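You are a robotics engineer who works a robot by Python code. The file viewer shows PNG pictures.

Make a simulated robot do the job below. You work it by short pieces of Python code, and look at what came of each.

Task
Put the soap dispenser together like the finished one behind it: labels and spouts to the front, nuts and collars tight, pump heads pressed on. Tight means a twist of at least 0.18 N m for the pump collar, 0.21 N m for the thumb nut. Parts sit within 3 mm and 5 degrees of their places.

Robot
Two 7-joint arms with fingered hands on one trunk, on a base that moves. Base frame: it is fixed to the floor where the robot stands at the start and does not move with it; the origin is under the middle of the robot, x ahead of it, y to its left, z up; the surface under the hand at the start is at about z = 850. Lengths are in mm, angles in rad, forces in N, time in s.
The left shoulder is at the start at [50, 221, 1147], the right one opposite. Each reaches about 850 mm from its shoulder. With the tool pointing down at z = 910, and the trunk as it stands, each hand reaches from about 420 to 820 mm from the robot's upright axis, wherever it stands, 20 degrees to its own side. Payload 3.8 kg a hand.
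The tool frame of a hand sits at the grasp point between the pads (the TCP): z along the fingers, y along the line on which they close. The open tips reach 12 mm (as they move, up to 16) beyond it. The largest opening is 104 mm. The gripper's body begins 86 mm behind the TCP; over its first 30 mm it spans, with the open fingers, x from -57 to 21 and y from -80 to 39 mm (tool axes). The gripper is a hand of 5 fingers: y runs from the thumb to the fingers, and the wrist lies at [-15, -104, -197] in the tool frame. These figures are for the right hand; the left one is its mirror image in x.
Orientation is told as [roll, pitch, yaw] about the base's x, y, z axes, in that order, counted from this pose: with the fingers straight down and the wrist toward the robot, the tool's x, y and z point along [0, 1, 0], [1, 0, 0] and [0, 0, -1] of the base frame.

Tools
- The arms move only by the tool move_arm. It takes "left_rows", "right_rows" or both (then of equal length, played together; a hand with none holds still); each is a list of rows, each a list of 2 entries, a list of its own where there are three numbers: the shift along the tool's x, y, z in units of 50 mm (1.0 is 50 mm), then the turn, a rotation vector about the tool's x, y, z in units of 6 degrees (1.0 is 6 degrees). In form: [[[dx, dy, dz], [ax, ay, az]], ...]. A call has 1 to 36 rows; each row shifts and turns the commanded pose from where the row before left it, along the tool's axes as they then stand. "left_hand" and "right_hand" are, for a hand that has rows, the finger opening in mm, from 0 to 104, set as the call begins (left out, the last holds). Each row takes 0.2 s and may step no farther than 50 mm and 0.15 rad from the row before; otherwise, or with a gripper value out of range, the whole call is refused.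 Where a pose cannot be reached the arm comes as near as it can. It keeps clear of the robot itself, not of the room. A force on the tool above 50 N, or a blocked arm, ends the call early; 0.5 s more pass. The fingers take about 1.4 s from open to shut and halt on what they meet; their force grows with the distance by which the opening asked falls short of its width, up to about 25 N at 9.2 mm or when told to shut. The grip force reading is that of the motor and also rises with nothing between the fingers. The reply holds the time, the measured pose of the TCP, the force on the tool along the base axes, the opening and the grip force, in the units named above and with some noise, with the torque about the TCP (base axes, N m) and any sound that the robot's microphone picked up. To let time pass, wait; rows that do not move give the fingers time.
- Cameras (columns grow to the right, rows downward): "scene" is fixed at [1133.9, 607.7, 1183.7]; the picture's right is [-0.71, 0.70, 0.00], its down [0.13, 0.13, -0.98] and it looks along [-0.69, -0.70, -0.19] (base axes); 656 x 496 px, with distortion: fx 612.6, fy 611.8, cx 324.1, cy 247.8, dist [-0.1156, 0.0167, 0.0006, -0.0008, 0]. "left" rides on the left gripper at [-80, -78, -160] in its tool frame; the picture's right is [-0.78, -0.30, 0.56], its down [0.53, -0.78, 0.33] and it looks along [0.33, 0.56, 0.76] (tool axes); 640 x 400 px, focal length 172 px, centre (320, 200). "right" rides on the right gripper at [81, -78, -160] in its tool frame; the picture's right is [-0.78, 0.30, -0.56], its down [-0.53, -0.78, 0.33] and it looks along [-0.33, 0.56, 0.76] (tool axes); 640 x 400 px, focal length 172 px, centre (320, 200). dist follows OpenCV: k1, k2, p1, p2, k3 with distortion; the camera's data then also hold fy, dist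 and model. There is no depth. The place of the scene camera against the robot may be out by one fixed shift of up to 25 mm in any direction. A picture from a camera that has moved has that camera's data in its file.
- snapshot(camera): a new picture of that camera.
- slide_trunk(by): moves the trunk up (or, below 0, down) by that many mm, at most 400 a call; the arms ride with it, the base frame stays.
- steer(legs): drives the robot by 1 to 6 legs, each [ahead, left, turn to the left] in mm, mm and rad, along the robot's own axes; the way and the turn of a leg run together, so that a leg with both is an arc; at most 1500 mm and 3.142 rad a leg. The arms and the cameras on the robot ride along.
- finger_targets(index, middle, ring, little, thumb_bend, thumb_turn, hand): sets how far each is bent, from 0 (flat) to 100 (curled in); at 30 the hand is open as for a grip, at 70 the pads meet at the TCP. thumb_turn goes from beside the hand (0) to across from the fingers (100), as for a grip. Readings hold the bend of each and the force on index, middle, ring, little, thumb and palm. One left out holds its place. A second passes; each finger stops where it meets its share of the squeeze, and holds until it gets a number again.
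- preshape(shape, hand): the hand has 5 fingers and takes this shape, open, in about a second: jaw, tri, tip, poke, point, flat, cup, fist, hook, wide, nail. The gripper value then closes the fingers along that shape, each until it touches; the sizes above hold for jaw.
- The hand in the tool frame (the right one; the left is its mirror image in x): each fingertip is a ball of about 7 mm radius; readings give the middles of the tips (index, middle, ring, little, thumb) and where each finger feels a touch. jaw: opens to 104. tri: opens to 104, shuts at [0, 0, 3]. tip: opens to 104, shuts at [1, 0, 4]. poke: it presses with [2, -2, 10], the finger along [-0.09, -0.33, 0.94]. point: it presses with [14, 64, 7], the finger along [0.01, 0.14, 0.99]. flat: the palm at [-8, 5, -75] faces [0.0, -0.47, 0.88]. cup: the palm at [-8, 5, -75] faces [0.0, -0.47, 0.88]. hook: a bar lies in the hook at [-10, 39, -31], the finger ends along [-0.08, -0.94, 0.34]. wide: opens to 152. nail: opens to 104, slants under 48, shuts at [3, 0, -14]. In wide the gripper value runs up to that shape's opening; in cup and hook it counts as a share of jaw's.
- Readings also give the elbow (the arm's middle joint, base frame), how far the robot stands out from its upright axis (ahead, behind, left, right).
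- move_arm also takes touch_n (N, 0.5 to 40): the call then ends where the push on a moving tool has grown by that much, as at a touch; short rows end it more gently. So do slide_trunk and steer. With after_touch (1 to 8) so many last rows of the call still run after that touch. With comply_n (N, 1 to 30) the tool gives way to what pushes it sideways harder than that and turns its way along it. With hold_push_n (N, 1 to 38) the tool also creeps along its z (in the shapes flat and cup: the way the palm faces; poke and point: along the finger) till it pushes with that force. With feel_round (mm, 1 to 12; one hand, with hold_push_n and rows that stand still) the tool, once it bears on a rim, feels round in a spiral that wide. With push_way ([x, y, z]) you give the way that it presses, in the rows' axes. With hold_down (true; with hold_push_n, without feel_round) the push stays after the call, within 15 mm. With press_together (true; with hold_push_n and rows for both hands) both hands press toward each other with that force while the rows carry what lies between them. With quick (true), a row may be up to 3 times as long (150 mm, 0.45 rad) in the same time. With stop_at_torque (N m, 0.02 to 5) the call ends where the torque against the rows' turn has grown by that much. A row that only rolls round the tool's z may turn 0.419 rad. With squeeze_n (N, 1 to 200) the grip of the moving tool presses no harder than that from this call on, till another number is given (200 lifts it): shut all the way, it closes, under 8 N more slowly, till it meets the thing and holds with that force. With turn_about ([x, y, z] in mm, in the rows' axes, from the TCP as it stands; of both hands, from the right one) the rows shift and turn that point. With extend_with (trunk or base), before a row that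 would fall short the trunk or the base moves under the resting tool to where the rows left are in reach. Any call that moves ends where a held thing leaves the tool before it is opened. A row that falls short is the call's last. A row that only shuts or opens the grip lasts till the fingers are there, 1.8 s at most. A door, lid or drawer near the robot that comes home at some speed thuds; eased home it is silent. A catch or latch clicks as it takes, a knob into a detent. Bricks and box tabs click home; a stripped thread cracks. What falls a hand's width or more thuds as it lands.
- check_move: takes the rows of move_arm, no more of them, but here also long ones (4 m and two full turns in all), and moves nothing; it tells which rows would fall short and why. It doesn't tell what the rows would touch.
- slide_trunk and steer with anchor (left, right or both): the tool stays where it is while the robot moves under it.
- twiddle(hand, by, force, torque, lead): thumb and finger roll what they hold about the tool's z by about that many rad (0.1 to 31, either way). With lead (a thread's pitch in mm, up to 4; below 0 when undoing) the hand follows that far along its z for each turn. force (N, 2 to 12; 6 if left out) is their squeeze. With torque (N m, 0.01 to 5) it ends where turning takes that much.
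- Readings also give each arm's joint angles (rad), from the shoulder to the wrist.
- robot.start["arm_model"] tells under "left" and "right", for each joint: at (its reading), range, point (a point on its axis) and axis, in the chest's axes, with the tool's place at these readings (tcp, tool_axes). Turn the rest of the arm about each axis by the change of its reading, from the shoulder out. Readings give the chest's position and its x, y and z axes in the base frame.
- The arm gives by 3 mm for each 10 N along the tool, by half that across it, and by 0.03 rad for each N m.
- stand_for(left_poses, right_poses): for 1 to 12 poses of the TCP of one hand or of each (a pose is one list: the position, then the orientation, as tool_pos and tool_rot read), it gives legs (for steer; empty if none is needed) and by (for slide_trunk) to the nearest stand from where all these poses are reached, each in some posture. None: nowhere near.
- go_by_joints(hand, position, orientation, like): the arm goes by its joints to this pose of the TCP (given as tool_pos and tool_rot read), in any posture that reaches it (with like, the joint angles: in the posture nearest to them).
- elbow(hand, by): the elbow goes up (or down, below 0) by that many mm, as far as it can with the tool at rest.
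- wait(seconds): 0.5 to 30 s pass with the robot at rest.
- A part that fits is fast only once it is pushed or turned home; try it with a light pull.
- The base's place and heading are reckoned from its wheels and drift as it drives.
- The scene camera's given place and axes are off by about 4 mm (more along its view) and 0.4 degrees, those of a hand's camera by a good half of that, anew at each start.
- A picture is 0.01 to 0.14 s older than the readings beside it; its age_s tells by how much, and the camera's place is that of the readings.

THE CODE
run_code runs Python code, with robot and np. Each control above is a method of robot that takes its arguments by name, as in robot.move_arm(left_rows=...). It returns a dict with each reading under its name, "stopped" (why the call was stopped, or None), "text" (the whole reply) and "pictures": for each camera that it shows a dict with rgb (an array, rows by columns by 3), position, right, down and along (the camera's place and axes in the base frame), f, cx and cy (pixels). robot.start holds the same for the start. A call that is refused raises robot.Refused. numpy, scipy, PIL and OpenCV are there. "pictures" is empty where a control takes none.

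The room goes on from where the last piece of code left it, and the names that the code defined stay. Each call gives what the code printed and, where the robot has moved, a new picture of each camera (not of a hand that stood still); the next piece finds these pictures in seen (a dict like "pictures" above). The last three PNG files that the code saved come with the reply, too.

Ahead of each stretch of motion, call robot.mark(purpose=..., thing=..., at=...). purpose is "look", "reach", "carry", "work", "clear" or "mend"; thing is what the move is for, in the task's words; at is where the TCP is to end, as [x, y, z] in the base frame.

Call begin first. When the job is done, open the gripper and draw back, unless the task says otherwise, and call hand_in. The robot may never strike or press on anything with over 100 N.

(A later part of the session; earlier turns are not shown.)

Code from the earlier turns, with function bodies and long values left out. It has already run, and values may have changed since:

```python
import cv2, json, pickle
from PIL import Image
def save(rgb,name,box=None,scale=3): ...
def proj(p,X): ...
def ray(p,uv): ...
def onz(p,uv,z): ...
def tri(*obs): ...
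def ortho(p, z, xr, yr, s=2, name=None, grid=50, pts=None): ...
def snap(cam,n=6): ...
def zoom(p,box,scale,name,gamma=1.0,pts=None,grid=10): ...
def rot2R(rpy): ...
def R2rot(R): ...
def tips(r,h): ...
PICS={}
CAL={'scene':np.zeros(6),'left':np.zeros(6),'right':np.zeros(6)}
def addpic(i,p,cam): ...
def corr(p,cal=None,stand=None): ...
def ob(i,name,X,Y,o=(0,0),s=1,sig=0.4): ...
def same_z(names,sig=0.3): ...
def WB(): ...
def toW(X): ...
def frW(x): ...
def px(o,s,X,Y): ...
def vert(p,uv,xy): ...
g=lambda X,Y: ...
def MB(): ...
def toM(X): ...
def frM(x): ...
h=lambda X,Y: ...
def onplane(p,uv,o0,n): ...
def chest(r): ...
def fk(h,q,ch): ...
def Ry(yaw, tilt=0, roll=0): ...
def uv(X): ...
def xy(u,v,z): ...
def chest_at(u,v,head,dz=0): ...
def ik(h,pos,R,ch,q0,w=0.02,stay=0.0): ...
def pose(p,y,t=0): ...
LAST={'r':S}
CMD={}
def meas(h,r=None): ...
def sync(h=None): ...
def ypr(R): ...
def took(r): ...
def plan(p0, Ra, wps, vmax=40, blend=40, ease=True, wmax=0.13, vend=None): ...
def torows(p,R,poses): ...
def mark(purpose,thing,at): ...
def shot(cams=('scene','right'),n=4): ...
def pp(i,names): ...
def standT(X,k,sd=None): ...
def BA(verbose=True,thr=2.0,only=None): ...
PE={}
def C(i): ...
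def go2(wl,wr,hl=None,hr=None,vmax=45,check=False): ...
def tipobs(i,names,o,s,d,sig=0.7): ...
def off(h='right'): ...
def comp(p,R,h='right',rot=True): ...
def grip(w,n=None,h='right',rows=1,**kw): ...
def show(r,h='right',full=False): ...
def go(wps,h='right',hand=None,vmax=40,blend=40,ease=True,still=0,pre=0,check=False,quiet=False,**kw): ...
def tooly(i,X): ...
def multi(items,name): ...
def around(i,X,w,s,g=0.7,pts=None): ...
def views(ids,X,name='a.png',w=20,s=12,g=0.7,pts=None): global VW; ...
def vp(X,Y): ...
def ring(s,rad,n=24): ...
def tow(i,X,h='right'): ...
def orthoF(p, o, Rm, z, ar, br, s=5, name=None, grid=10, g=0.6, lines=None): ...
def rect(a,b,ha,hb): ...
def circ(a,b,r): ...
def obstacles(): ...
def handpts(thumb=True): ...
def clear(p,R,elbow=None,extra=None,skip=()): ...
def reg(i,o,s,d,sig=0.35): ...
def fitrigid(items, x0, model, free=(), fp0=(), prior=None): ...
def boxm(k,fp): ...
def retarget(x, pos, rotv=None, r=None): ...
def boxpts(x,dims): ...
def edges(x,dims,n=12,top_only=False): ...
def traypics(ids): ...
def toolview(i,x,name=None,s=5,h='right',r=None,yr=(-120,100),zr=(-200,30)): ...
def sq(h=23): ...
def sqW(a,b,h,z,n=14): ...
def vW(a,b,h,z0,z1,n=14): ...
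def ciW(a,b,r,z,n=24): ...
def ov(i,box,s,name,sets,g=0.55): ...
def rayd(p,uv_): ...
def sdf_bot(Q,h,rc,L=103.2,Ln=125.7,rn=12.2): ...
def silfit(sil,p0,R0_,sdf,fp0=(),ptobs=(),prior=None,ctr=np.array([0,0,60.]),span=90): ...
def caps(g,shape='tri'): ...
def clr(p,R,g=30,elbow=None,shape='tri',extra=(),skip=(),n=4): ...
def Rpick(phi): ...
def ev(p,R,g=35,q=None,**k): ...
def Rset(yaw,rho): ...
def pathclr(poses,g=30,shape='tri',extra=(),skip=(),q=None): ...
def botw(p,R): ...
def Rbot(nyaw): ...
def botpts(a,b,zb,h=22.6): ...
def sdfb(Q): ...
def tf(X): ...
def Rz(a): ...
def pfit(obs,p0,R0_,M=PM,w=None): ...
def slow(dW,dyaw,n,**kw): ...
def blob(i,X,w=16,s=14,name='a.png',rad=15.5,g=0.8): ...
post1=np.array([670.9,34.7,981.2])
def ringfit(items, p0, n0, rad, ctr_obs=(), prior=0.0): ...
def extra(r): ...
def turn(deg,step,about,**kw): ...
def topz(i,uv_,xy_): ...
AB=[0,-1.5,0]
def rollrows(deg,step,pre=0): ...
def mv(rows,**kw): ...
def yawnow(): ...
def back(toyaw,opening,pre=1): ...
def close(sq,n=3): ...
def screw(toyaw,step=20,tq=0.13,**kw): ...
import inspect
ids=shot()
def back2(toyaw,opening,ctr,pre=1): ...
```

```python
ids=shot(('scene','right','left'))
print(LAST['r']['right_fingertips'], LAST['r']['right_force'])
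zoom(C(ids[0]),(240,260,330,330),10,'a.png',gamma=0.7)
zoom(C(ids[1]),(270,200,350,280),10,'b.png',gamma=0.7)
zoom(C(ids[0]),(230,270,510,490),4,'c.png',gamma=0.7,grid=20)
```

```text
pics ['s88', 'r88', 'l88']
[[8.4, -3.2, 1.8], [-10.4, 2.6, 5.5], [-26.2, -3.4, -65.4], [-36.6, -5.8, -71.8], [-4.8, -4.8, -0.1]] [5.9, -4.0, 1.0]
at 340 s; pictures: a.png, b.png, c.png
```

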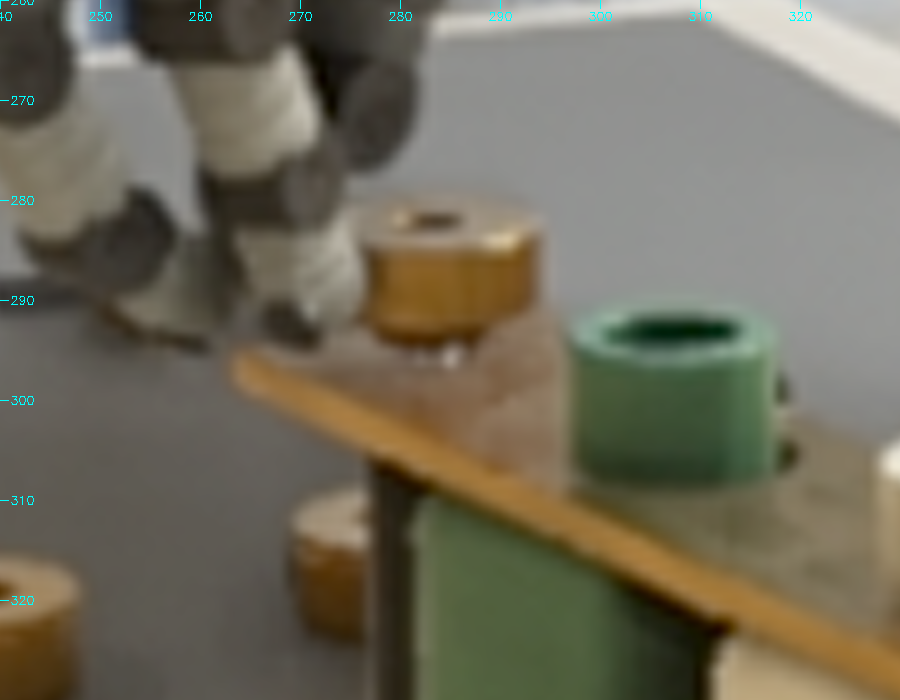

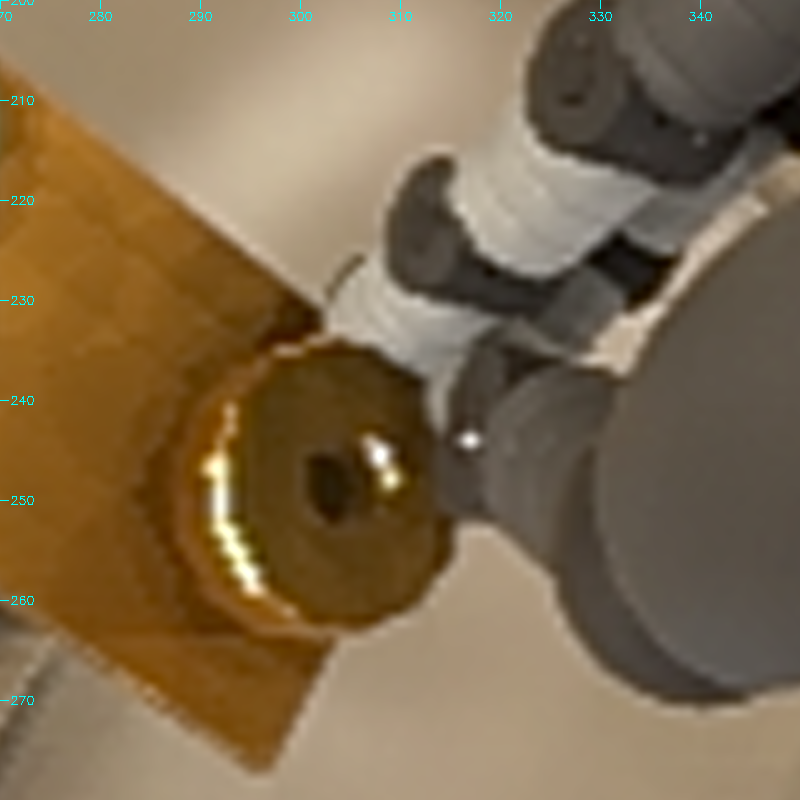

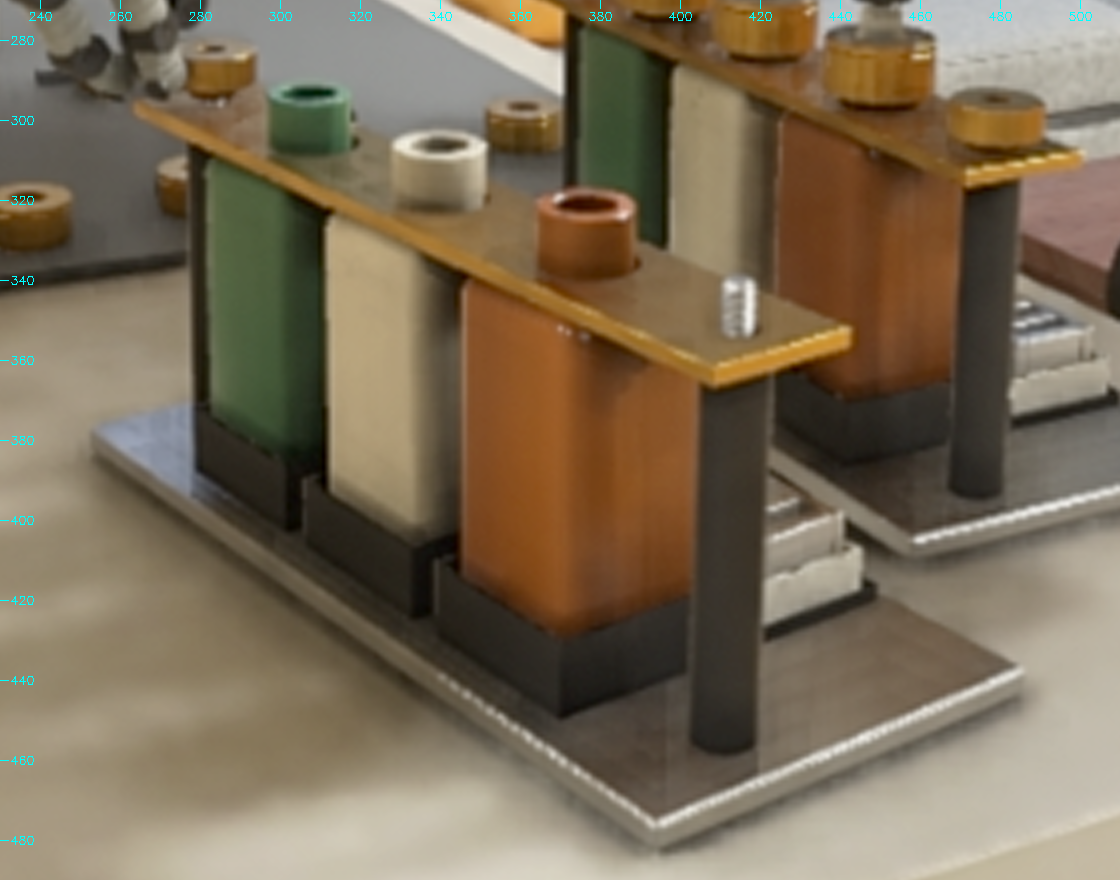

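```python
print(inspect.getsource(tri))
o=(270,200)
print('nut',tri([('s88',(283.3,282.0)),('r88',(303.0,248.6))]) if True else None)
zoom(C('r88'),(0,10,300,260),4,'a.png',gamma=0.9,grid=20)
Image.fromarray(np.asarray(C('l88')['rgb'])).resize((1280,800),Image.BICUBIC).save('b.png')
```

```text
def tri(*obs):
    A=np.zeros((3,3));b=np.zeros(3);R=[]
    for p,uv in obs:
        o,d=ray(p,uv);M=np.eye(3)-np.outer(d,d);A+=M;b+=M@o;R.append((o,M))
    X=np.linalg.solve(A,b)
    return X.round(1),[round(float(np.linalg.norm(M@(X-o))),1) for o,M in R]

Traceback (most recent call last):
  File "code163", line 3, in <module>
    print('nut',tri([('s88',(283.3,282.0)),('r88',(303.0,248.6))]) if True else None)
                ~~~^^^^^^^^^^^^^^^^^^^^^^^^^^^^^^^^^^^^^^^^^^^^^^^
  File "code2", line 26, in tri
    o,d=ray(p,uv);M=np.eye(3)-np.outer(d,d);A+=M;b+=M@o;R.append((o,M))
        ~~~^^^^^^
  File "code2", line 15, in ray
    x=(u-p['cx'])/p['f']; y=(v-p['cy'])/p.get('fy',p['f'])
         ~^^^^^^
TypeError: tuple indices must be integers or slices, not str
at 340 s; pictures: none, as the robot has not moved
```

```python
print('nut',tri((C('s88'),(283.3,282.0)),(C('r88'),(303.0,248.6))))
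zoom(C('r88'),(0,10,300,260),4,'a.png',gamma=0.9,grid=20)
Image.fromarray(np.asarray(C('l88')['rgb'])).resize((1280,800),Image.BICUBIC).save('b.png')
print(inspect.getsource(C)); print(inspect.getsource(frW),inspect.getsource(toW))
```

```text
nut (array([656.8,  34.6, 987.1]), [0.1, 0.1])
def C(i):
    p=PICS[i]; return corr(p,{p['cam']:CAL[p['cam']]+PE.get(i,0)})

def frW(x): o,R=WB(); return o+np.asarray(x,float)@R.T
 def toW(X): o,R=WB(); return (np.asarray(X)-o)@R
at 340 s; pictures: a.png, b.png
```

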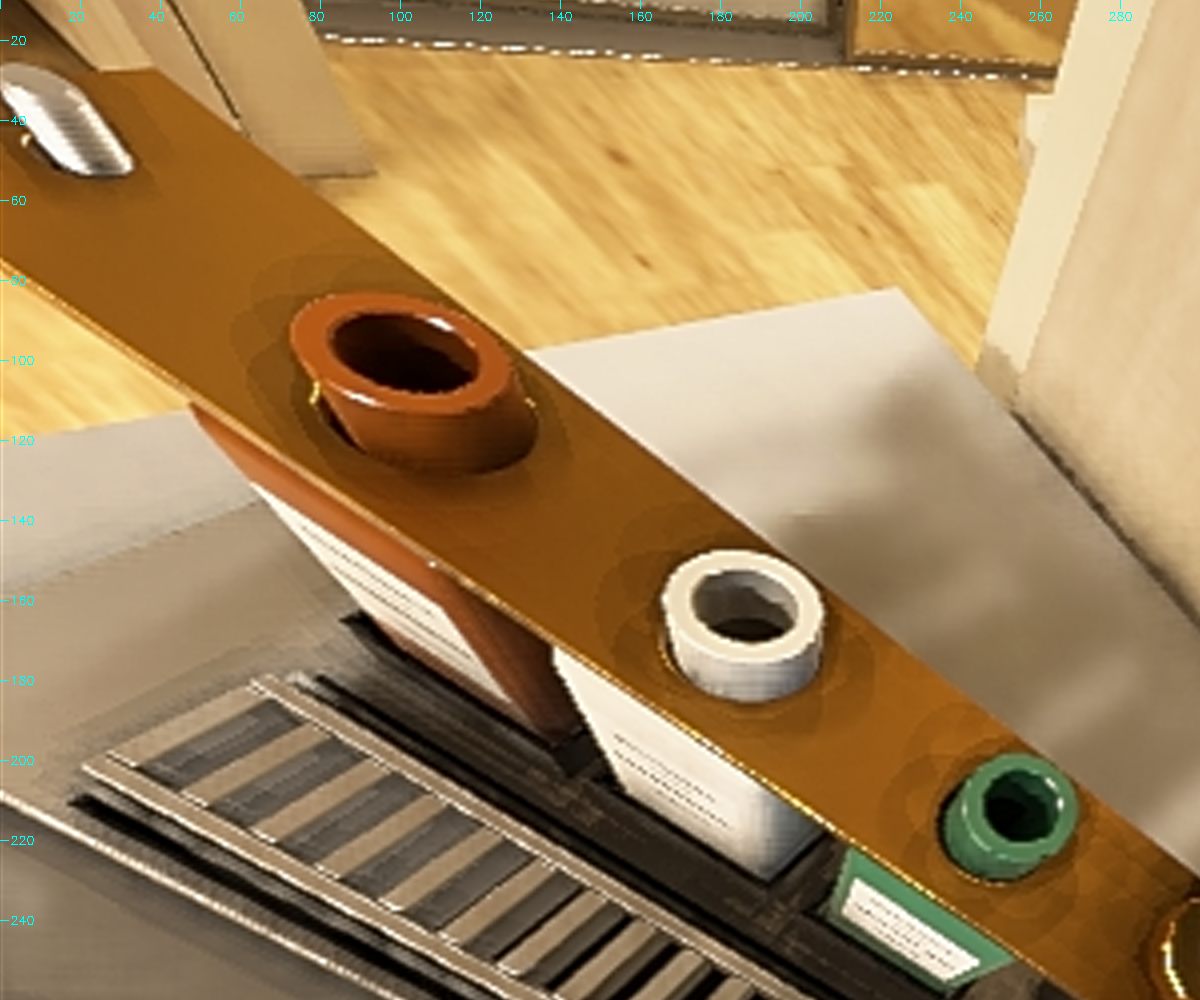

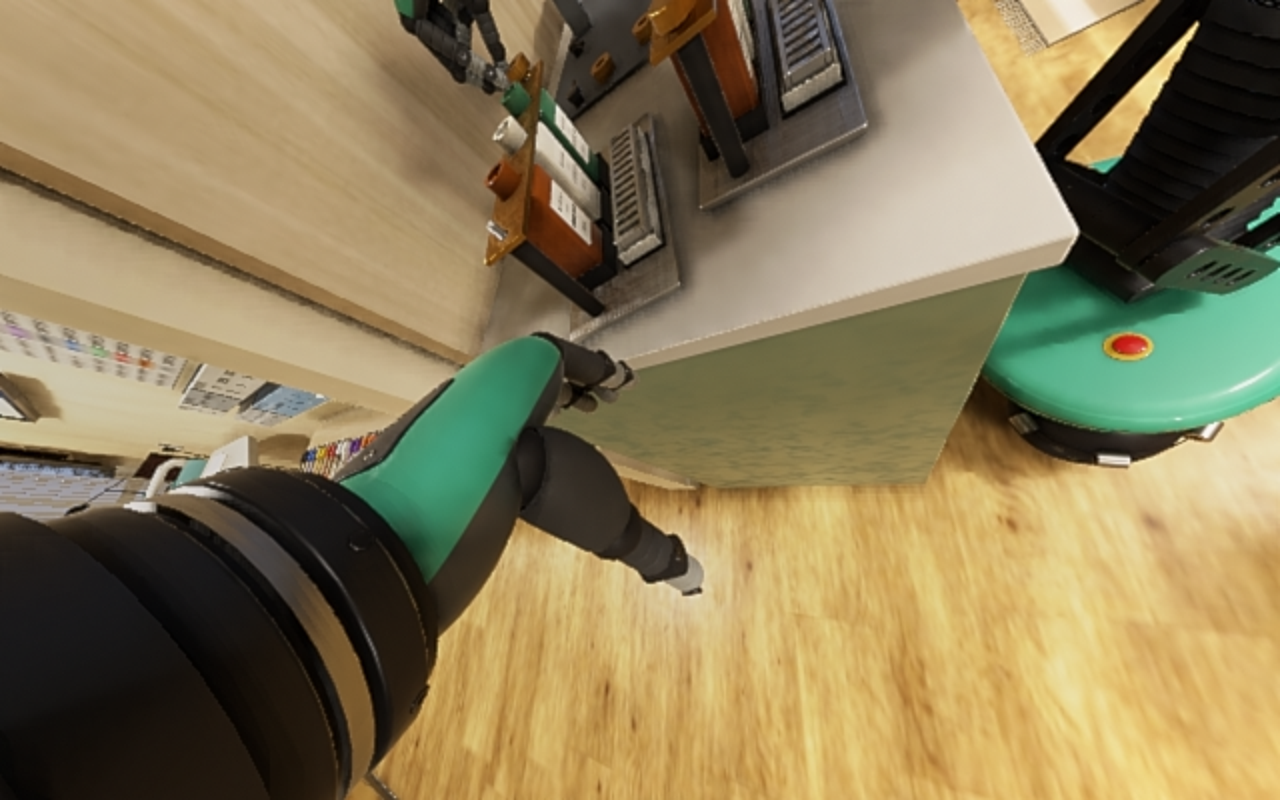

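```python
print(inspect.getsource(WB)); 
o=(0,10); os_=(230,270)
for nm,a,b in [('post2',(738,280),(30,80)),('O',(586,203),(404,352)),('C',(439,144),(744,601)),('G',(310,92),(1025,800))]:
    X,e=tri((C('s88'),px(os_,4,*a)),(C('r88'),px(o,4,*b))); print(nm,X,e,toW(X).round(1))
for nm,a in [('bl',(90,432)),('br',(657,828)),('fr',(1024,668))]:
    X=onz(C('s88'),px(os_,4,*a),858.8); print(nm,X,toW(X).round(1))
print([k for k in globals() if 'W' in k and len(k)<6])
```

```text
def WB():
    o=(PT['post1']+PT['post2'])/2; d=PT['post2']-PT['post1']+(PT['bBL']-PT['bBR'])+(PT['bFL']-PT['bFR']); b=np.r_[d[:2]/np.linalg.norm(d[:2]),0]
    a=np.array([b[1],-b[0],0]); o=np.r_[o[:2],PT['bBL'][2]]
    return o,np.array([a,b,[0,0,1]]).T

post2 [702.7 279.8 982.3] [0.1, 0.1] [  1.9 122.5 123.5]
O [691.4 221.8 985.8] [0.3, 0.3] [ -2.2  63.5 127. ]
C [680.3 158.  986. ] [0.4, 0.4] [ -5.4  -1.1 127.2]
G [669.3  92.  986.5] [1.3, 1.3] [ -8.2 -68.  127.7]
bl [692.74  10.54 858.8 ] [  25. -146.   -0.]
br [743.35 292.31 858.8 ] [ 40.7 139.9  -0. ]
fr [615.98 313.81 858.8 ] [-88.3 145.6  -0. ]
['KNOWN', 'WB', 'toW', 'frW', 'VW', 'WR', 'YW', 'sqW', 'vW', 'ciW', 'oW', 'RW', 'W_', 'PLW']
at 340 s; pictures: none, as the robot has not moved
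```

```python
print(tri((C('s87'),(275.3,284.2)),(C('r87'),(316.6,233.8))))
r=PICS['r87']['r']; pm,Rm_=meas('right',r); X=onz(C('r87'),(316.6,233.8),986.3); print(X,tf(X))
print(onz(C('r88'),(303.0,248.6),986.3), onz(C('r88'),(303.0,248.6),987.1))
print(PE.keys(), CAL)
```

```text
(array([670.2,  35.1, 986.7]), [0.2, 0.2])
[669.87  34.92 986.3 ] [-2.2 -0.4 -1.5]
[657.15  34.2  986.3 ] [656.89  34.57 987.1 ]
dict_keys(['r0', 'l0', 'r1', 'l1', 'r2', 'l2', 'r13', 'r18', 'l18', 'r19', 'l19', 'r20', 'l20', 'r21', 'l21', 'r30', 'l30', 'r32']) {'scene': array([ -4.81,   5.56, -15.88,  -0.01,  -0.  ,   0.  ]), 'left': array([ 0.55,  0.32, -1.33, -0.  , -0.  , -0.  ]), 'right': array([ 1.15, -0.12,  5.06,  0.  , -0.  ,  0.  ])}
at 340 s; pictures: none, as the robot has not moved
```

```python
NUT=np.array([656.9,34.5,986.5])
p,R=CMD['right']
robot.mark(purpose='mend',thing='thumb nut',at=[657.5,35.6,983])
go([(p+[3,-1,6],R),(p+[3,0,18],R)],blend=6)
Rt=Ry(65); tgt=np.r_[NUT[:2],983]+Rt@[0,1.0,0]
go([(tgt+[0,0,17],Rt),(tgt,Rt)],hand=37,blend=5)
ids=shot()
pm,Rm_=meas('right'); print(tf(NUT))
zoom(C(ids[1]),(286,201,346,261),14,'b.png',gamma=0.7)
zoom(C(ids[0]),(255,260,311,316),14,'a.png',gamma=0.7)
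```

```text
t=341.8 right pos [ 676.8   25.8 1002.7] yaw/tilt/roll [-2.58 -0.17  0.17] F [-0.1, 0.1, -0.2] T [0.04, -0.02, 0.01] open 0.0 grip 11.4 ff [0.0, 0.0, 0.0, 0.0, 0.0, 0.1] elbow [294.7, -157.6, 1139.0] stopped=None
    cmd-meas [ 3.9 -0.6 -0.8] [-0.11  0.01 -0.  ] rows 2
t=344.6 right pos [652.3  35.7 984.7] yaw/tilt/roll [65.15 -0.11  0.06] F [-0.2, 0.0, 0.1] T [0.01, 0.02, -0.02] open 37.2 grip 0.1 ff [0.1, 0.1, 0.0, 0.0, 0.0, 0.1] elbow [307.9, -149.6, 1143.2] stopped=None
    cmd-meas [ 5.  -0.3 -1.7] [-0.13 -0.   -0.15] rows 12
pics ['s89', 'r89']
[-4.7  0.8 -1.8]
at 345 s; pictures: scene, right, b.png, a.png
```

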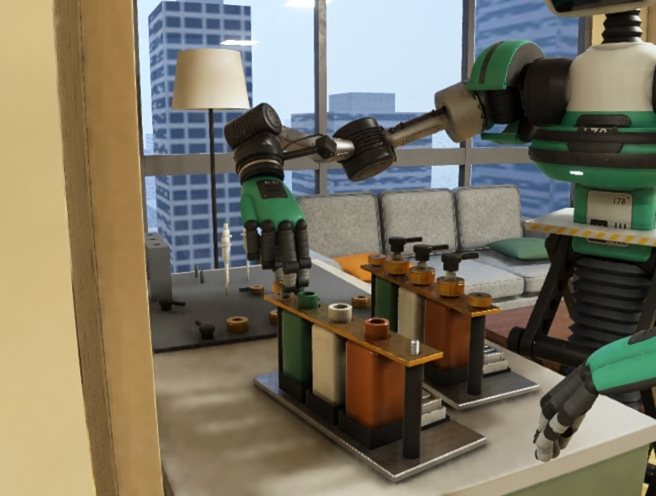

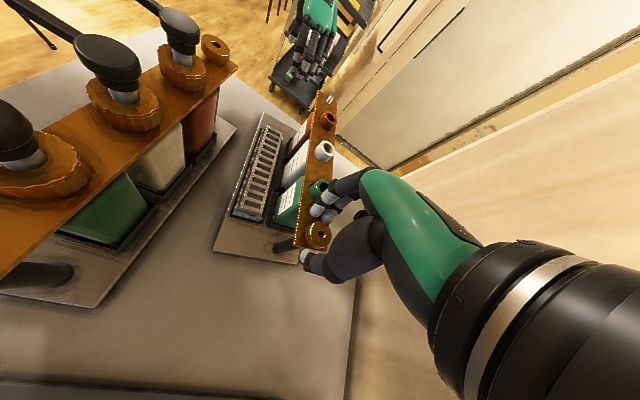

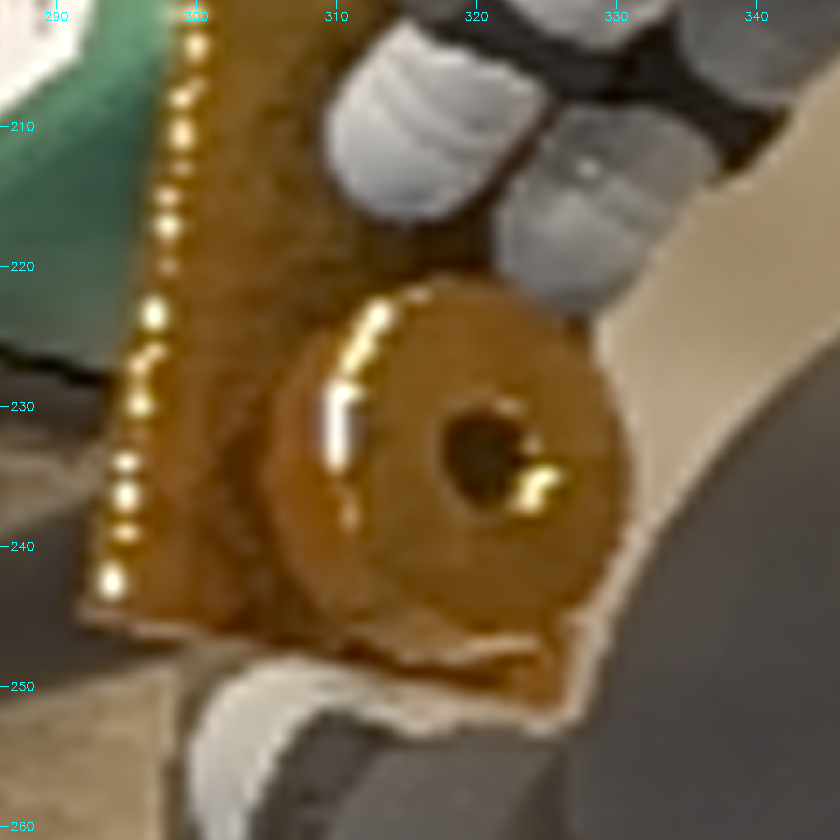

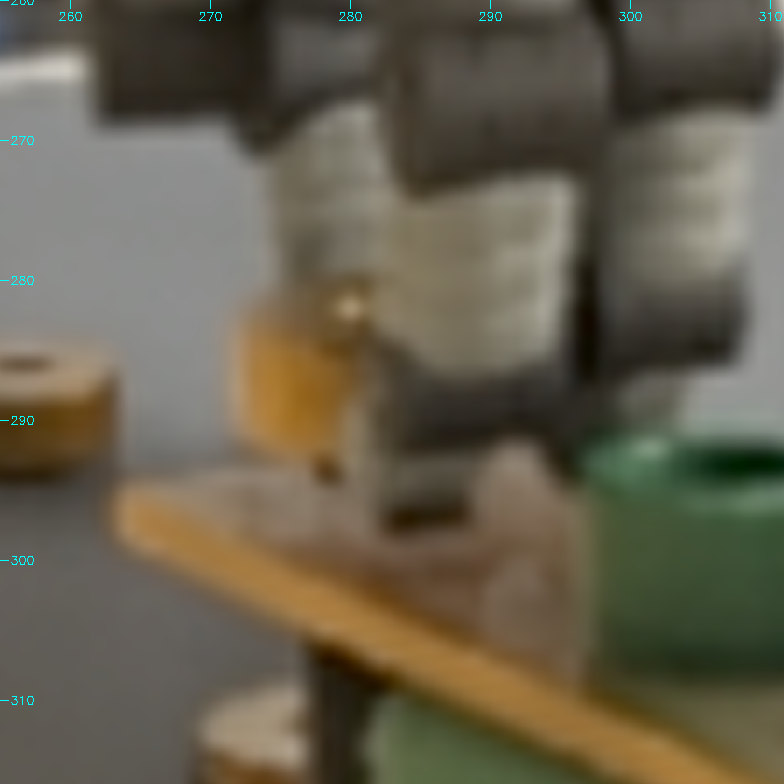

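```python
X=onz(C('r89'),(320.6,233.8),986.6); print(X,tf(X)); NUT[:2]=X[:2]
def off(X):
    p,R=meas('right'); return R.T@(np.array(X,float)-p)
def center(X,zt,y0=-1.0,x0=-0.3,tol=1.0,hand=None):
    p,R=meas('right'); o=R.T@(np.r_[X[:2],zt]-p); d=o-[x0,y0,0]
    if abs(d[0])>tol or abs(d[1])>1.5*tol or abs(d[2])>2*tol:
        kw={} if hand is None else {'right_hand':hand}
        mv([[list(d/50),[0,0,0]]],**kw); p,R=meas('right'); o=R.T@(np.r_[X[:2],zt]-p)
    print('   part in tool',o.round(1)); return o
def gripok(minopen):
    r=LAST['r']; f=r['right_finger forces']; return r['right_opening']>minopen and min(f[0],f[1],f[4])>0.3
o=center(NUT,983)
if abs(o[0]+0.3)<1.6:
    close(6); print(gripok(19),LAST['r']['right_fingertips'])
```

```text
[656.55  33.85 986.6 ] [-4.6  0.1 -1.9]
t=345.9 right pos [656.9  35.8 981.9] yaw/tilt/roll [65.15 -0.17  0.06] F [0.5, 0.7, 2.0] T [0.09, 0.03, -0.07] open 37.3 grip 0.0 ff [2.3, 0.0, 0.0, 0.1, 0.0, 0.0] elbow [308.3, -142.9, 1147.1] stopped=None
   part in tool [-0.5 -1.9 -1.1]
t=347.8 right pos [657.2  35.4 982.6] yaw/tilt/roll [65.15 -0.23  0.  ] F [1.0, 1.9, 2.9] T [0.03, -0.02, -0.06] open 20.3 grip 5.9 ff [5.8, 4.1, 0.0, 0.0, 6.1, 0.1] elbow [309.1, -143.0, 1144.5] stopped=None
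    {'right_mean force': [0.62, 1.11, 3.02]}
True [[8.8, 14.0, 4.2], [-8.9, 15.3, 3.8], [-24.8, -7.5, -61.6], [-35.7, -6.7, -67.0], [-0.2, -22.3, 3.2]]
at 348 s; pictures: scene, right
```

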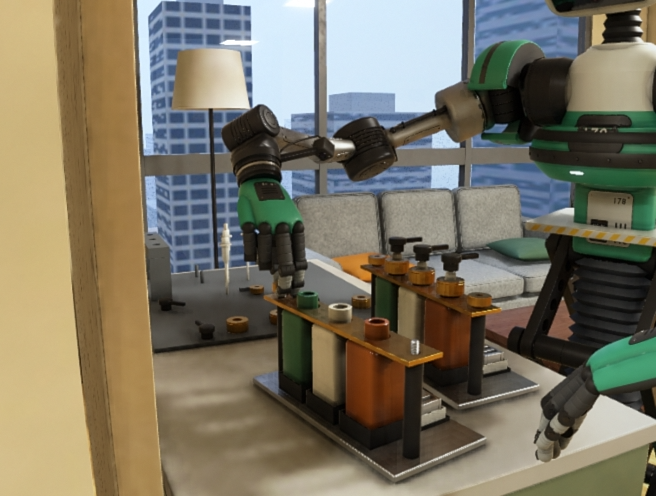

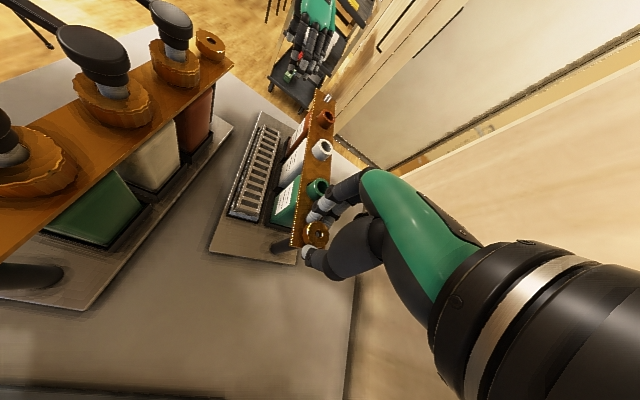

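```python
def circ():
    T=np.array(LAST['r']['right_fingertips'])[[0,1,4],:2]; A=2*(T[1:]-T[0]); b=(T[1:]**2).sum(1)-(T[0]**2).sum(); c=np.linalg.solve(A,b); return c,np.linalg.norm(T[0]-c)
def screw2(toyaw,X,step=20,tq=0.13,dz=0,**kw):
    o=off(np.r_[X[:2],meas('right')[0][2]]); print('   about',o.round(1),'circ',circ())
    rows=rollrows(yawnow()-toyaw,step)
    if dz: rows=[[[0,0,-dz/50.],[0,0,0]]]+rows
    return mv(rows,turn_about=[float(o[0]),float(o[1]),0],stop_at_torque=tq,**kw)
robot.mark(purpose='work',thing='thumb nut',at=[657,33,983.5])
r=screw2(-85,NUT,dz=1.2); print(circ())
ids=shot()
zoom(C(ids[1]),(286,201,346,261),14,'b.png',gamma=0.7)
zoom(C(ids[0]),(255,260,311,316),14,'a.png',gamma=0.7)
```

```text
about [-0.1 -1.7 -0. ] circ (array([-1.33, -2.75]), 19.577986048963712)
t=350.3 right pos [658.8  30.5 982.5] yaw/tilt/roll [-85.2    0.    -0.17] F [0.7, 0.6, -0.1] T [-0.01, -0.03, 0.03] open 19.9 grip 4.0 ff [4.3, 2.4, 0.1, 0.0, 4.5, 0.0] elbow [351.3, -31.8, 1141.6] stopped=None
(array([-1.58, -3.01]), 19.716567919987646)
pics ['s90', 'r90']
at 350 s; pictures: scene, right, b.png, a.png
```

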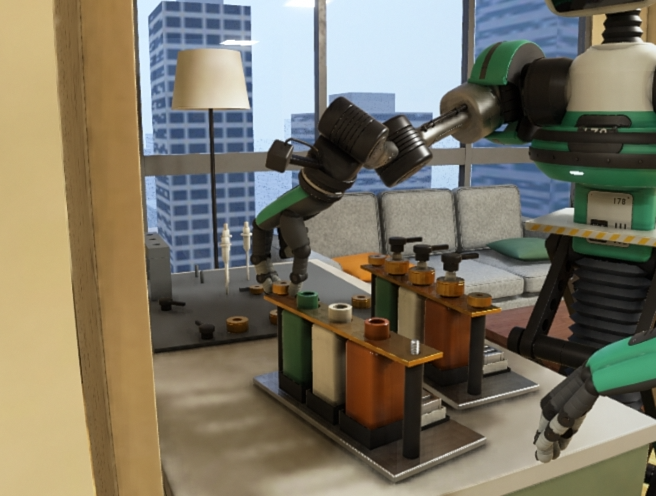

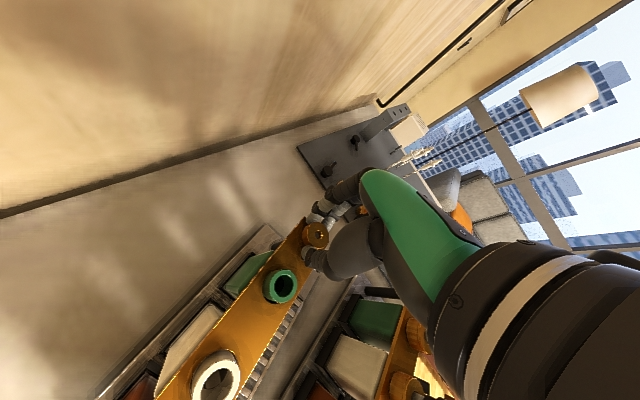

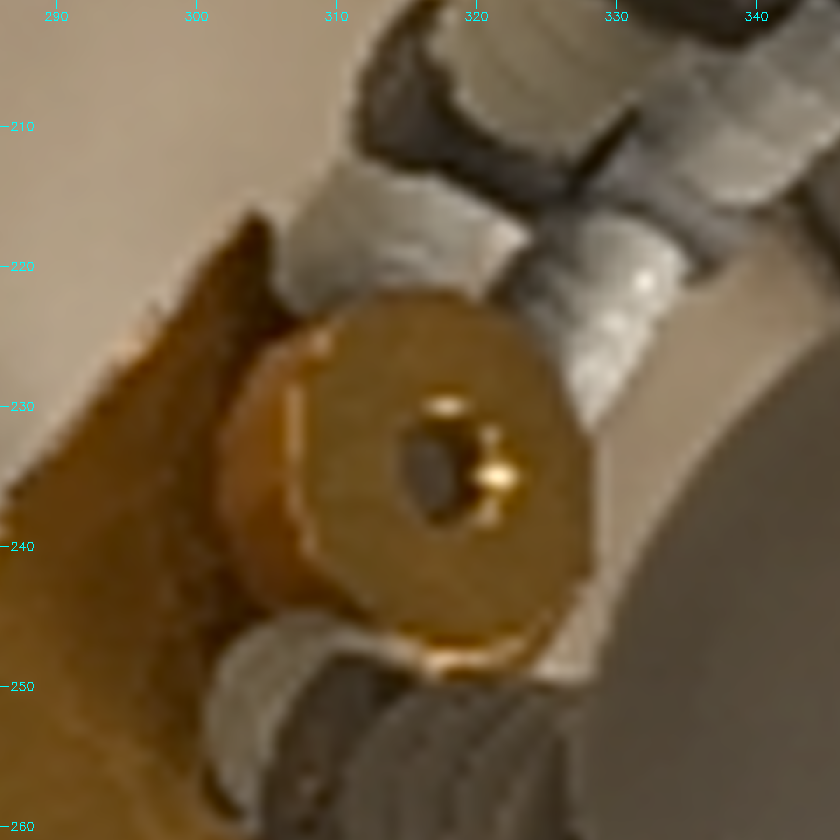

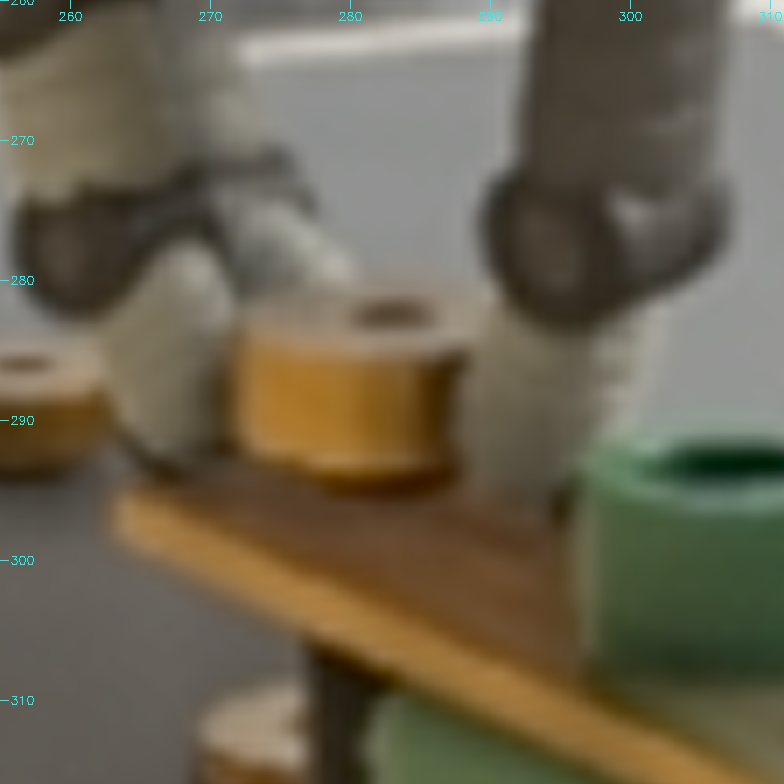

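```python
X,e=tri((C('s90'),(283.1,282.4)),(C('r90'),(317.6,234.4))); print(X,e); NUT[:2]=(NUT[:2]+X[:2])/2
def back3(toyaw,opening,X,zt,y0=-1.3,x0=-0.5):
    p,R=meas('right'); o=R.T@(np.r_[X[:2],zt]-p); d=o-[x0,y0,0]
    rows=[[list(d/50),[0,0,0]]]+rollrows(yawnow()-toyaw,23.5,0)
    return mv(rows,right_hand=opening,turn_about=[x0,y0,0])
def stroke(X,zt,y1=65,y2=-85,opening=35,sq=6,minopen=17,tq=0.10,y0=-1.3,**kw):
    back3(y1,opening,X,zt,y0=y0); o=center(X,zt,y0=y0,x0=-0.5,tol=1.3)
    if abs(o[0]+0.5)>1.8: print('off centre'); return None
    close(sq)
    if not gripok(minopen): print('grip not ok'); return None
    return screw2(y2,X,tq=tq,**kw)
r=stroke(NUT,983.7)
```

```text
[657.6  35.  986.8] [0.1, 0.1]
t=352.7 right pos [656.7  36.9 983.8] yaw/tilt/roll [65.49  0.06  0.11] F [0.3, 0.5, 0.8] T [-0.01, 0.01, -0.01] open 35.6 grip 0.1 ff [0.0, 0.0, 0.0, 0.1, 0.1, 0.1] elbow [309.9, -148.9, 1155.7] stopped=None
   part in tool [-1.4 -2.1  0.1]
t=354.4 right pos [657.   37.1 983.9] yaw/tilt/roll [65.37  0.11  0.11] F [0.1, 1.2, 1.3] T [0.04, 0.02, -0.04] open 17.2 grip 4.5 ff [2.7, 3.1, 0.0, 0.0, 5.0, 0.0] elbow [309.9, -148.9, 1155.7] stopped=None
    {'right_mean force': [-0.13, -0.06, 0.14]}
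   about [-1.2 -2.4  0. ] circ (array([-1.13, -3.43]), 19.646918277792714)
t=356.6 right pos [658.4  31.4 982.9] yaw/tilt/roll [-84.91  -0.23   0.23] F [4.4, 0.1, -0.2] T [-0.02, -0.01, 0.03] open 19.5 grip 6.4 ff [4.8, 3.0, 0.1, 0.0, 5.8, 0.0] elbow [353.1, -38.7, 1148.7] stopped=None
at 357 s; pictures: scene
```

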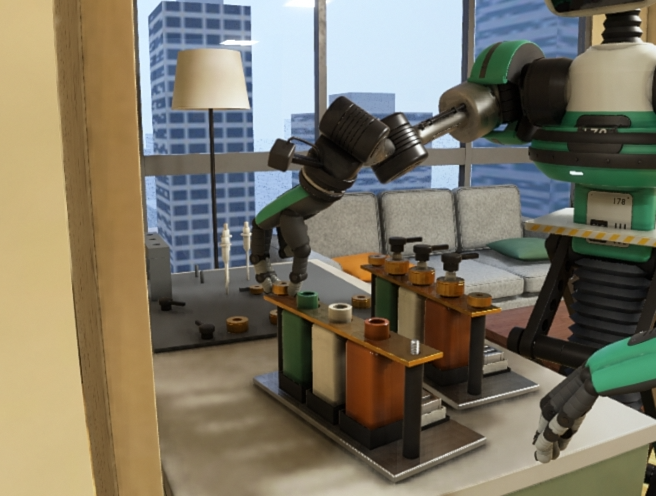

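```python
ids=shot()
zoom(C(ids[1]),(296,211,336,251),14,'b.png',gamma=0.7)
zoom(C(ids[0]),(263,268,303,308),14,'a.png',gamma=0.7)
def hole(i,X,rad=5,thr=0.5):
    # darkest blob near the projection of X
    p=C(i); u=proj(p,np.array(X,float)); g=np.asarray(p['rgb']).astype(float); g=g[...,0]-0.5*g[...,2]
    s=6; x0,y0=u[0]-rad,u[1]-rad
    Xg,Yg=np.meshgrid(np.arange(2*rad*s+1)/s+x0,np.arange(2*rad*s+1)/s+y0)
    im=cv2.remap(g.astype(np.float32),Xg.astype(np.float32),Yg.astype(np.float32),cv2.INTER_LINEAR)
    m=np.hypot(Xg-u[0],Yg-u[1])<=rad; lo=np.percentile(im[m],5); hi=np.percentile(im[m],75)
    w=(im<lo+thr*(hi-lo))&m
    return np.array([Xg[w].mean(),Yg[w].mean()]),w.sum()/s/s
for i in ['r89','r90',ids[1]]:
    u,a=hole(i,NUT,6); print(i,u,a,onz(C(i),u,986.5))
```

```text
pics ['s91', 'r91']
r89 [320.38 233.66] 29.972222222222225 [656.34  34.01 986.5 ]
r90 [317.32 234.62] 33.77777777777778 [657.73  35.22 986.5 ]
r91 [317.21 235.01] 31.583333333333332 [658.82  34.32 986.5 ]
at 357 s; pictures: b.png, a.png
```

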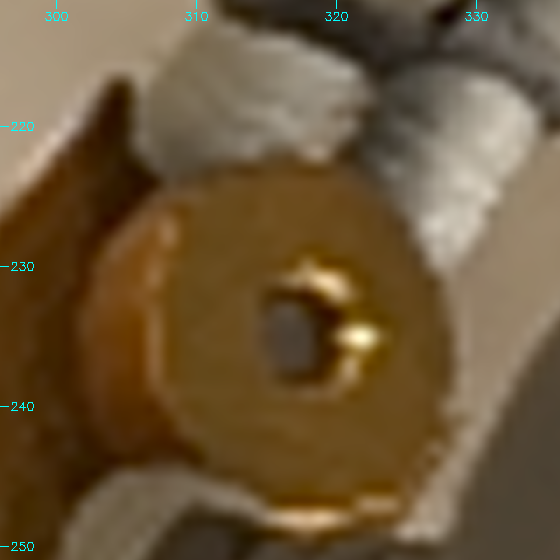

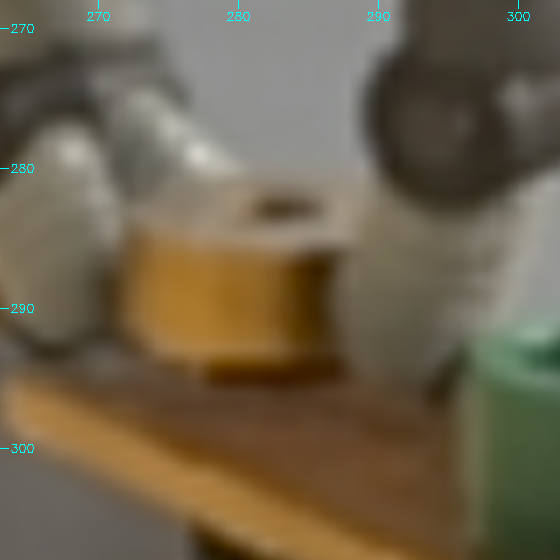

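```python
def tnut(X):
    r=LAST['r']; p=np.array(r['right_tool_pos']) if 'right_tool_pos' in r else meas('right')[0]; F=np.array(r['right_force']); T=np.array(r['right_torque']); d=(np.array(X[:2])-p[:2])/1000
    return round(T[2]-(d[0]*F[1]-d[1]*F[0]),3)
for k in range(2):
    r=stroke(NUT,983.7,minopen=15,y0=-2.0)
    if r is None: break
    print('T',tnut(NUT))
    if r['stopped'] or tnut(NUT)>0.07: break
```

```text
t=358.8 right pos [657.2  37.  986.8] yaw/tilt/roll [65.09 -0.11 -0.23] F [-0.5, -0.5, 0.1] T [-0.04, 0.01, -0.01] open 34.6 grip 0.1 ff [0.0, 0.0, 0.1, 0.0, 0.1, 0.0] elbow [308.4, -155.4, 1155.9] stopped=None
t=359.5 right pos [657.8  37.7 980.8] yaw/tilt/roll [64.97  0.11 -0.06] F [-0.1, -0.5, 2.3] T [0.07, -0.05, -0.03] open 34.7 grip 0.1 ff [0.8, 1.7, 0.0, 0.0, 0.1, 0.1] elbow [310.0, -150.4, 1154.8] stopped=None
   part in tool [-0.7 -3.3 -2.9]
t=361.2 right pos [657.6  37.7 982.6] yaw/tilt/roll [65.09  0.11  0.06] F [0.8, 0.9, 3.5] T [0.05, 0.02, -0.01] open 18.7 grip 5.6 ff [6.0, 3.6, 0.1, 0.0, 6.0, 0.1] elbow [310.0, -150.4, 1154.8] stopped=None
    {'right_mean force': [0.47, 0.89, 3.04]}
   about [-0.9 -3.2  0. ] circ (array([-1.41, -2.73]), 19.226304215550318)
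t=363.6 right pos [658.  31. 982.] yaw/tilt/roll [-85.6   -0.06   0.17] F [3.8, 0.5, 3.1] T [0.0, -0.03, 0.03] open 18.5 grip 5.5 ff [8.3, 2.5, 0.0, 0.0, 7.2, 0.0] elbow [352.6, -36.2, 1154.9] stopped=None
T 0.043
t=365.9 right pos [654.4  36.5 983.8] yaw/tilt/roll [65.26 -0.06  0.11] F [0.4, 0.2, -0.6] T [-0.05, -0.01, -0.01] open 33.2 grip 0.0 ff [0.0, 0.0, 0.0, 0.0, 0.4, 0.0] elbow [310.6, -151.5, 1159.7] stopped=None
t=366.6 right pos [659.7  36.1 984.7] yaw/tilt/roll [65.49 -0.06  0.06] F [0.2, -0.6, 0.4] T [-0.01, 0.0, 0.02] open 34.4 grip 0.1 ff [0.0, 0.0, 0.1, 0.0, 0.0, 0.0] elbow [311.8, -149.0, 1155.2] stopped=None
   part in tool [ 1.7 -2.6  1. ]
off centre
at 367 s; pictures: scene, right
```

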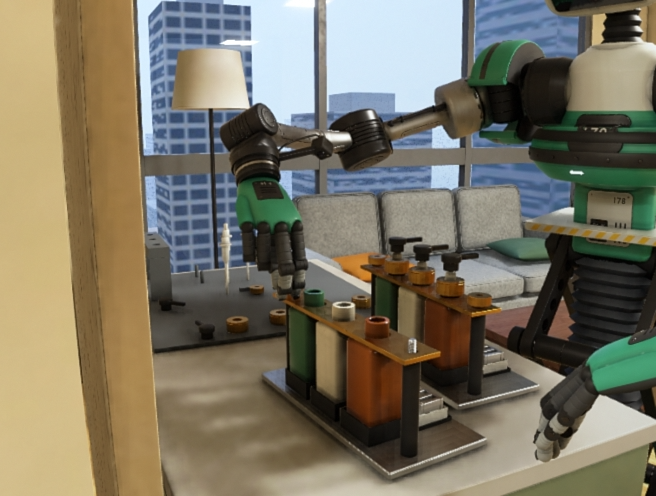

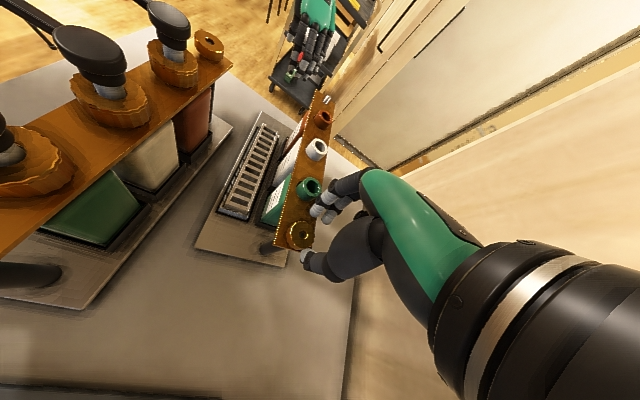

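```python
ids=shot(('scene','right','left'))
zoom(C(ids[1]),(270,80,350,270),6,'b.png',gamma=0.8)
zoom(C(ids[0]),(230,270,510,490),4,'c.png',gamma=0.7,grid=20)
zoom(C(ids[1]),(170,90,350,290),5,'a.png',gamma=0.8,grid=20)
```

```text
pics ['s92', 'r92', 'l92']
at 367 s; pictures: b.png, c.png, a.png
```

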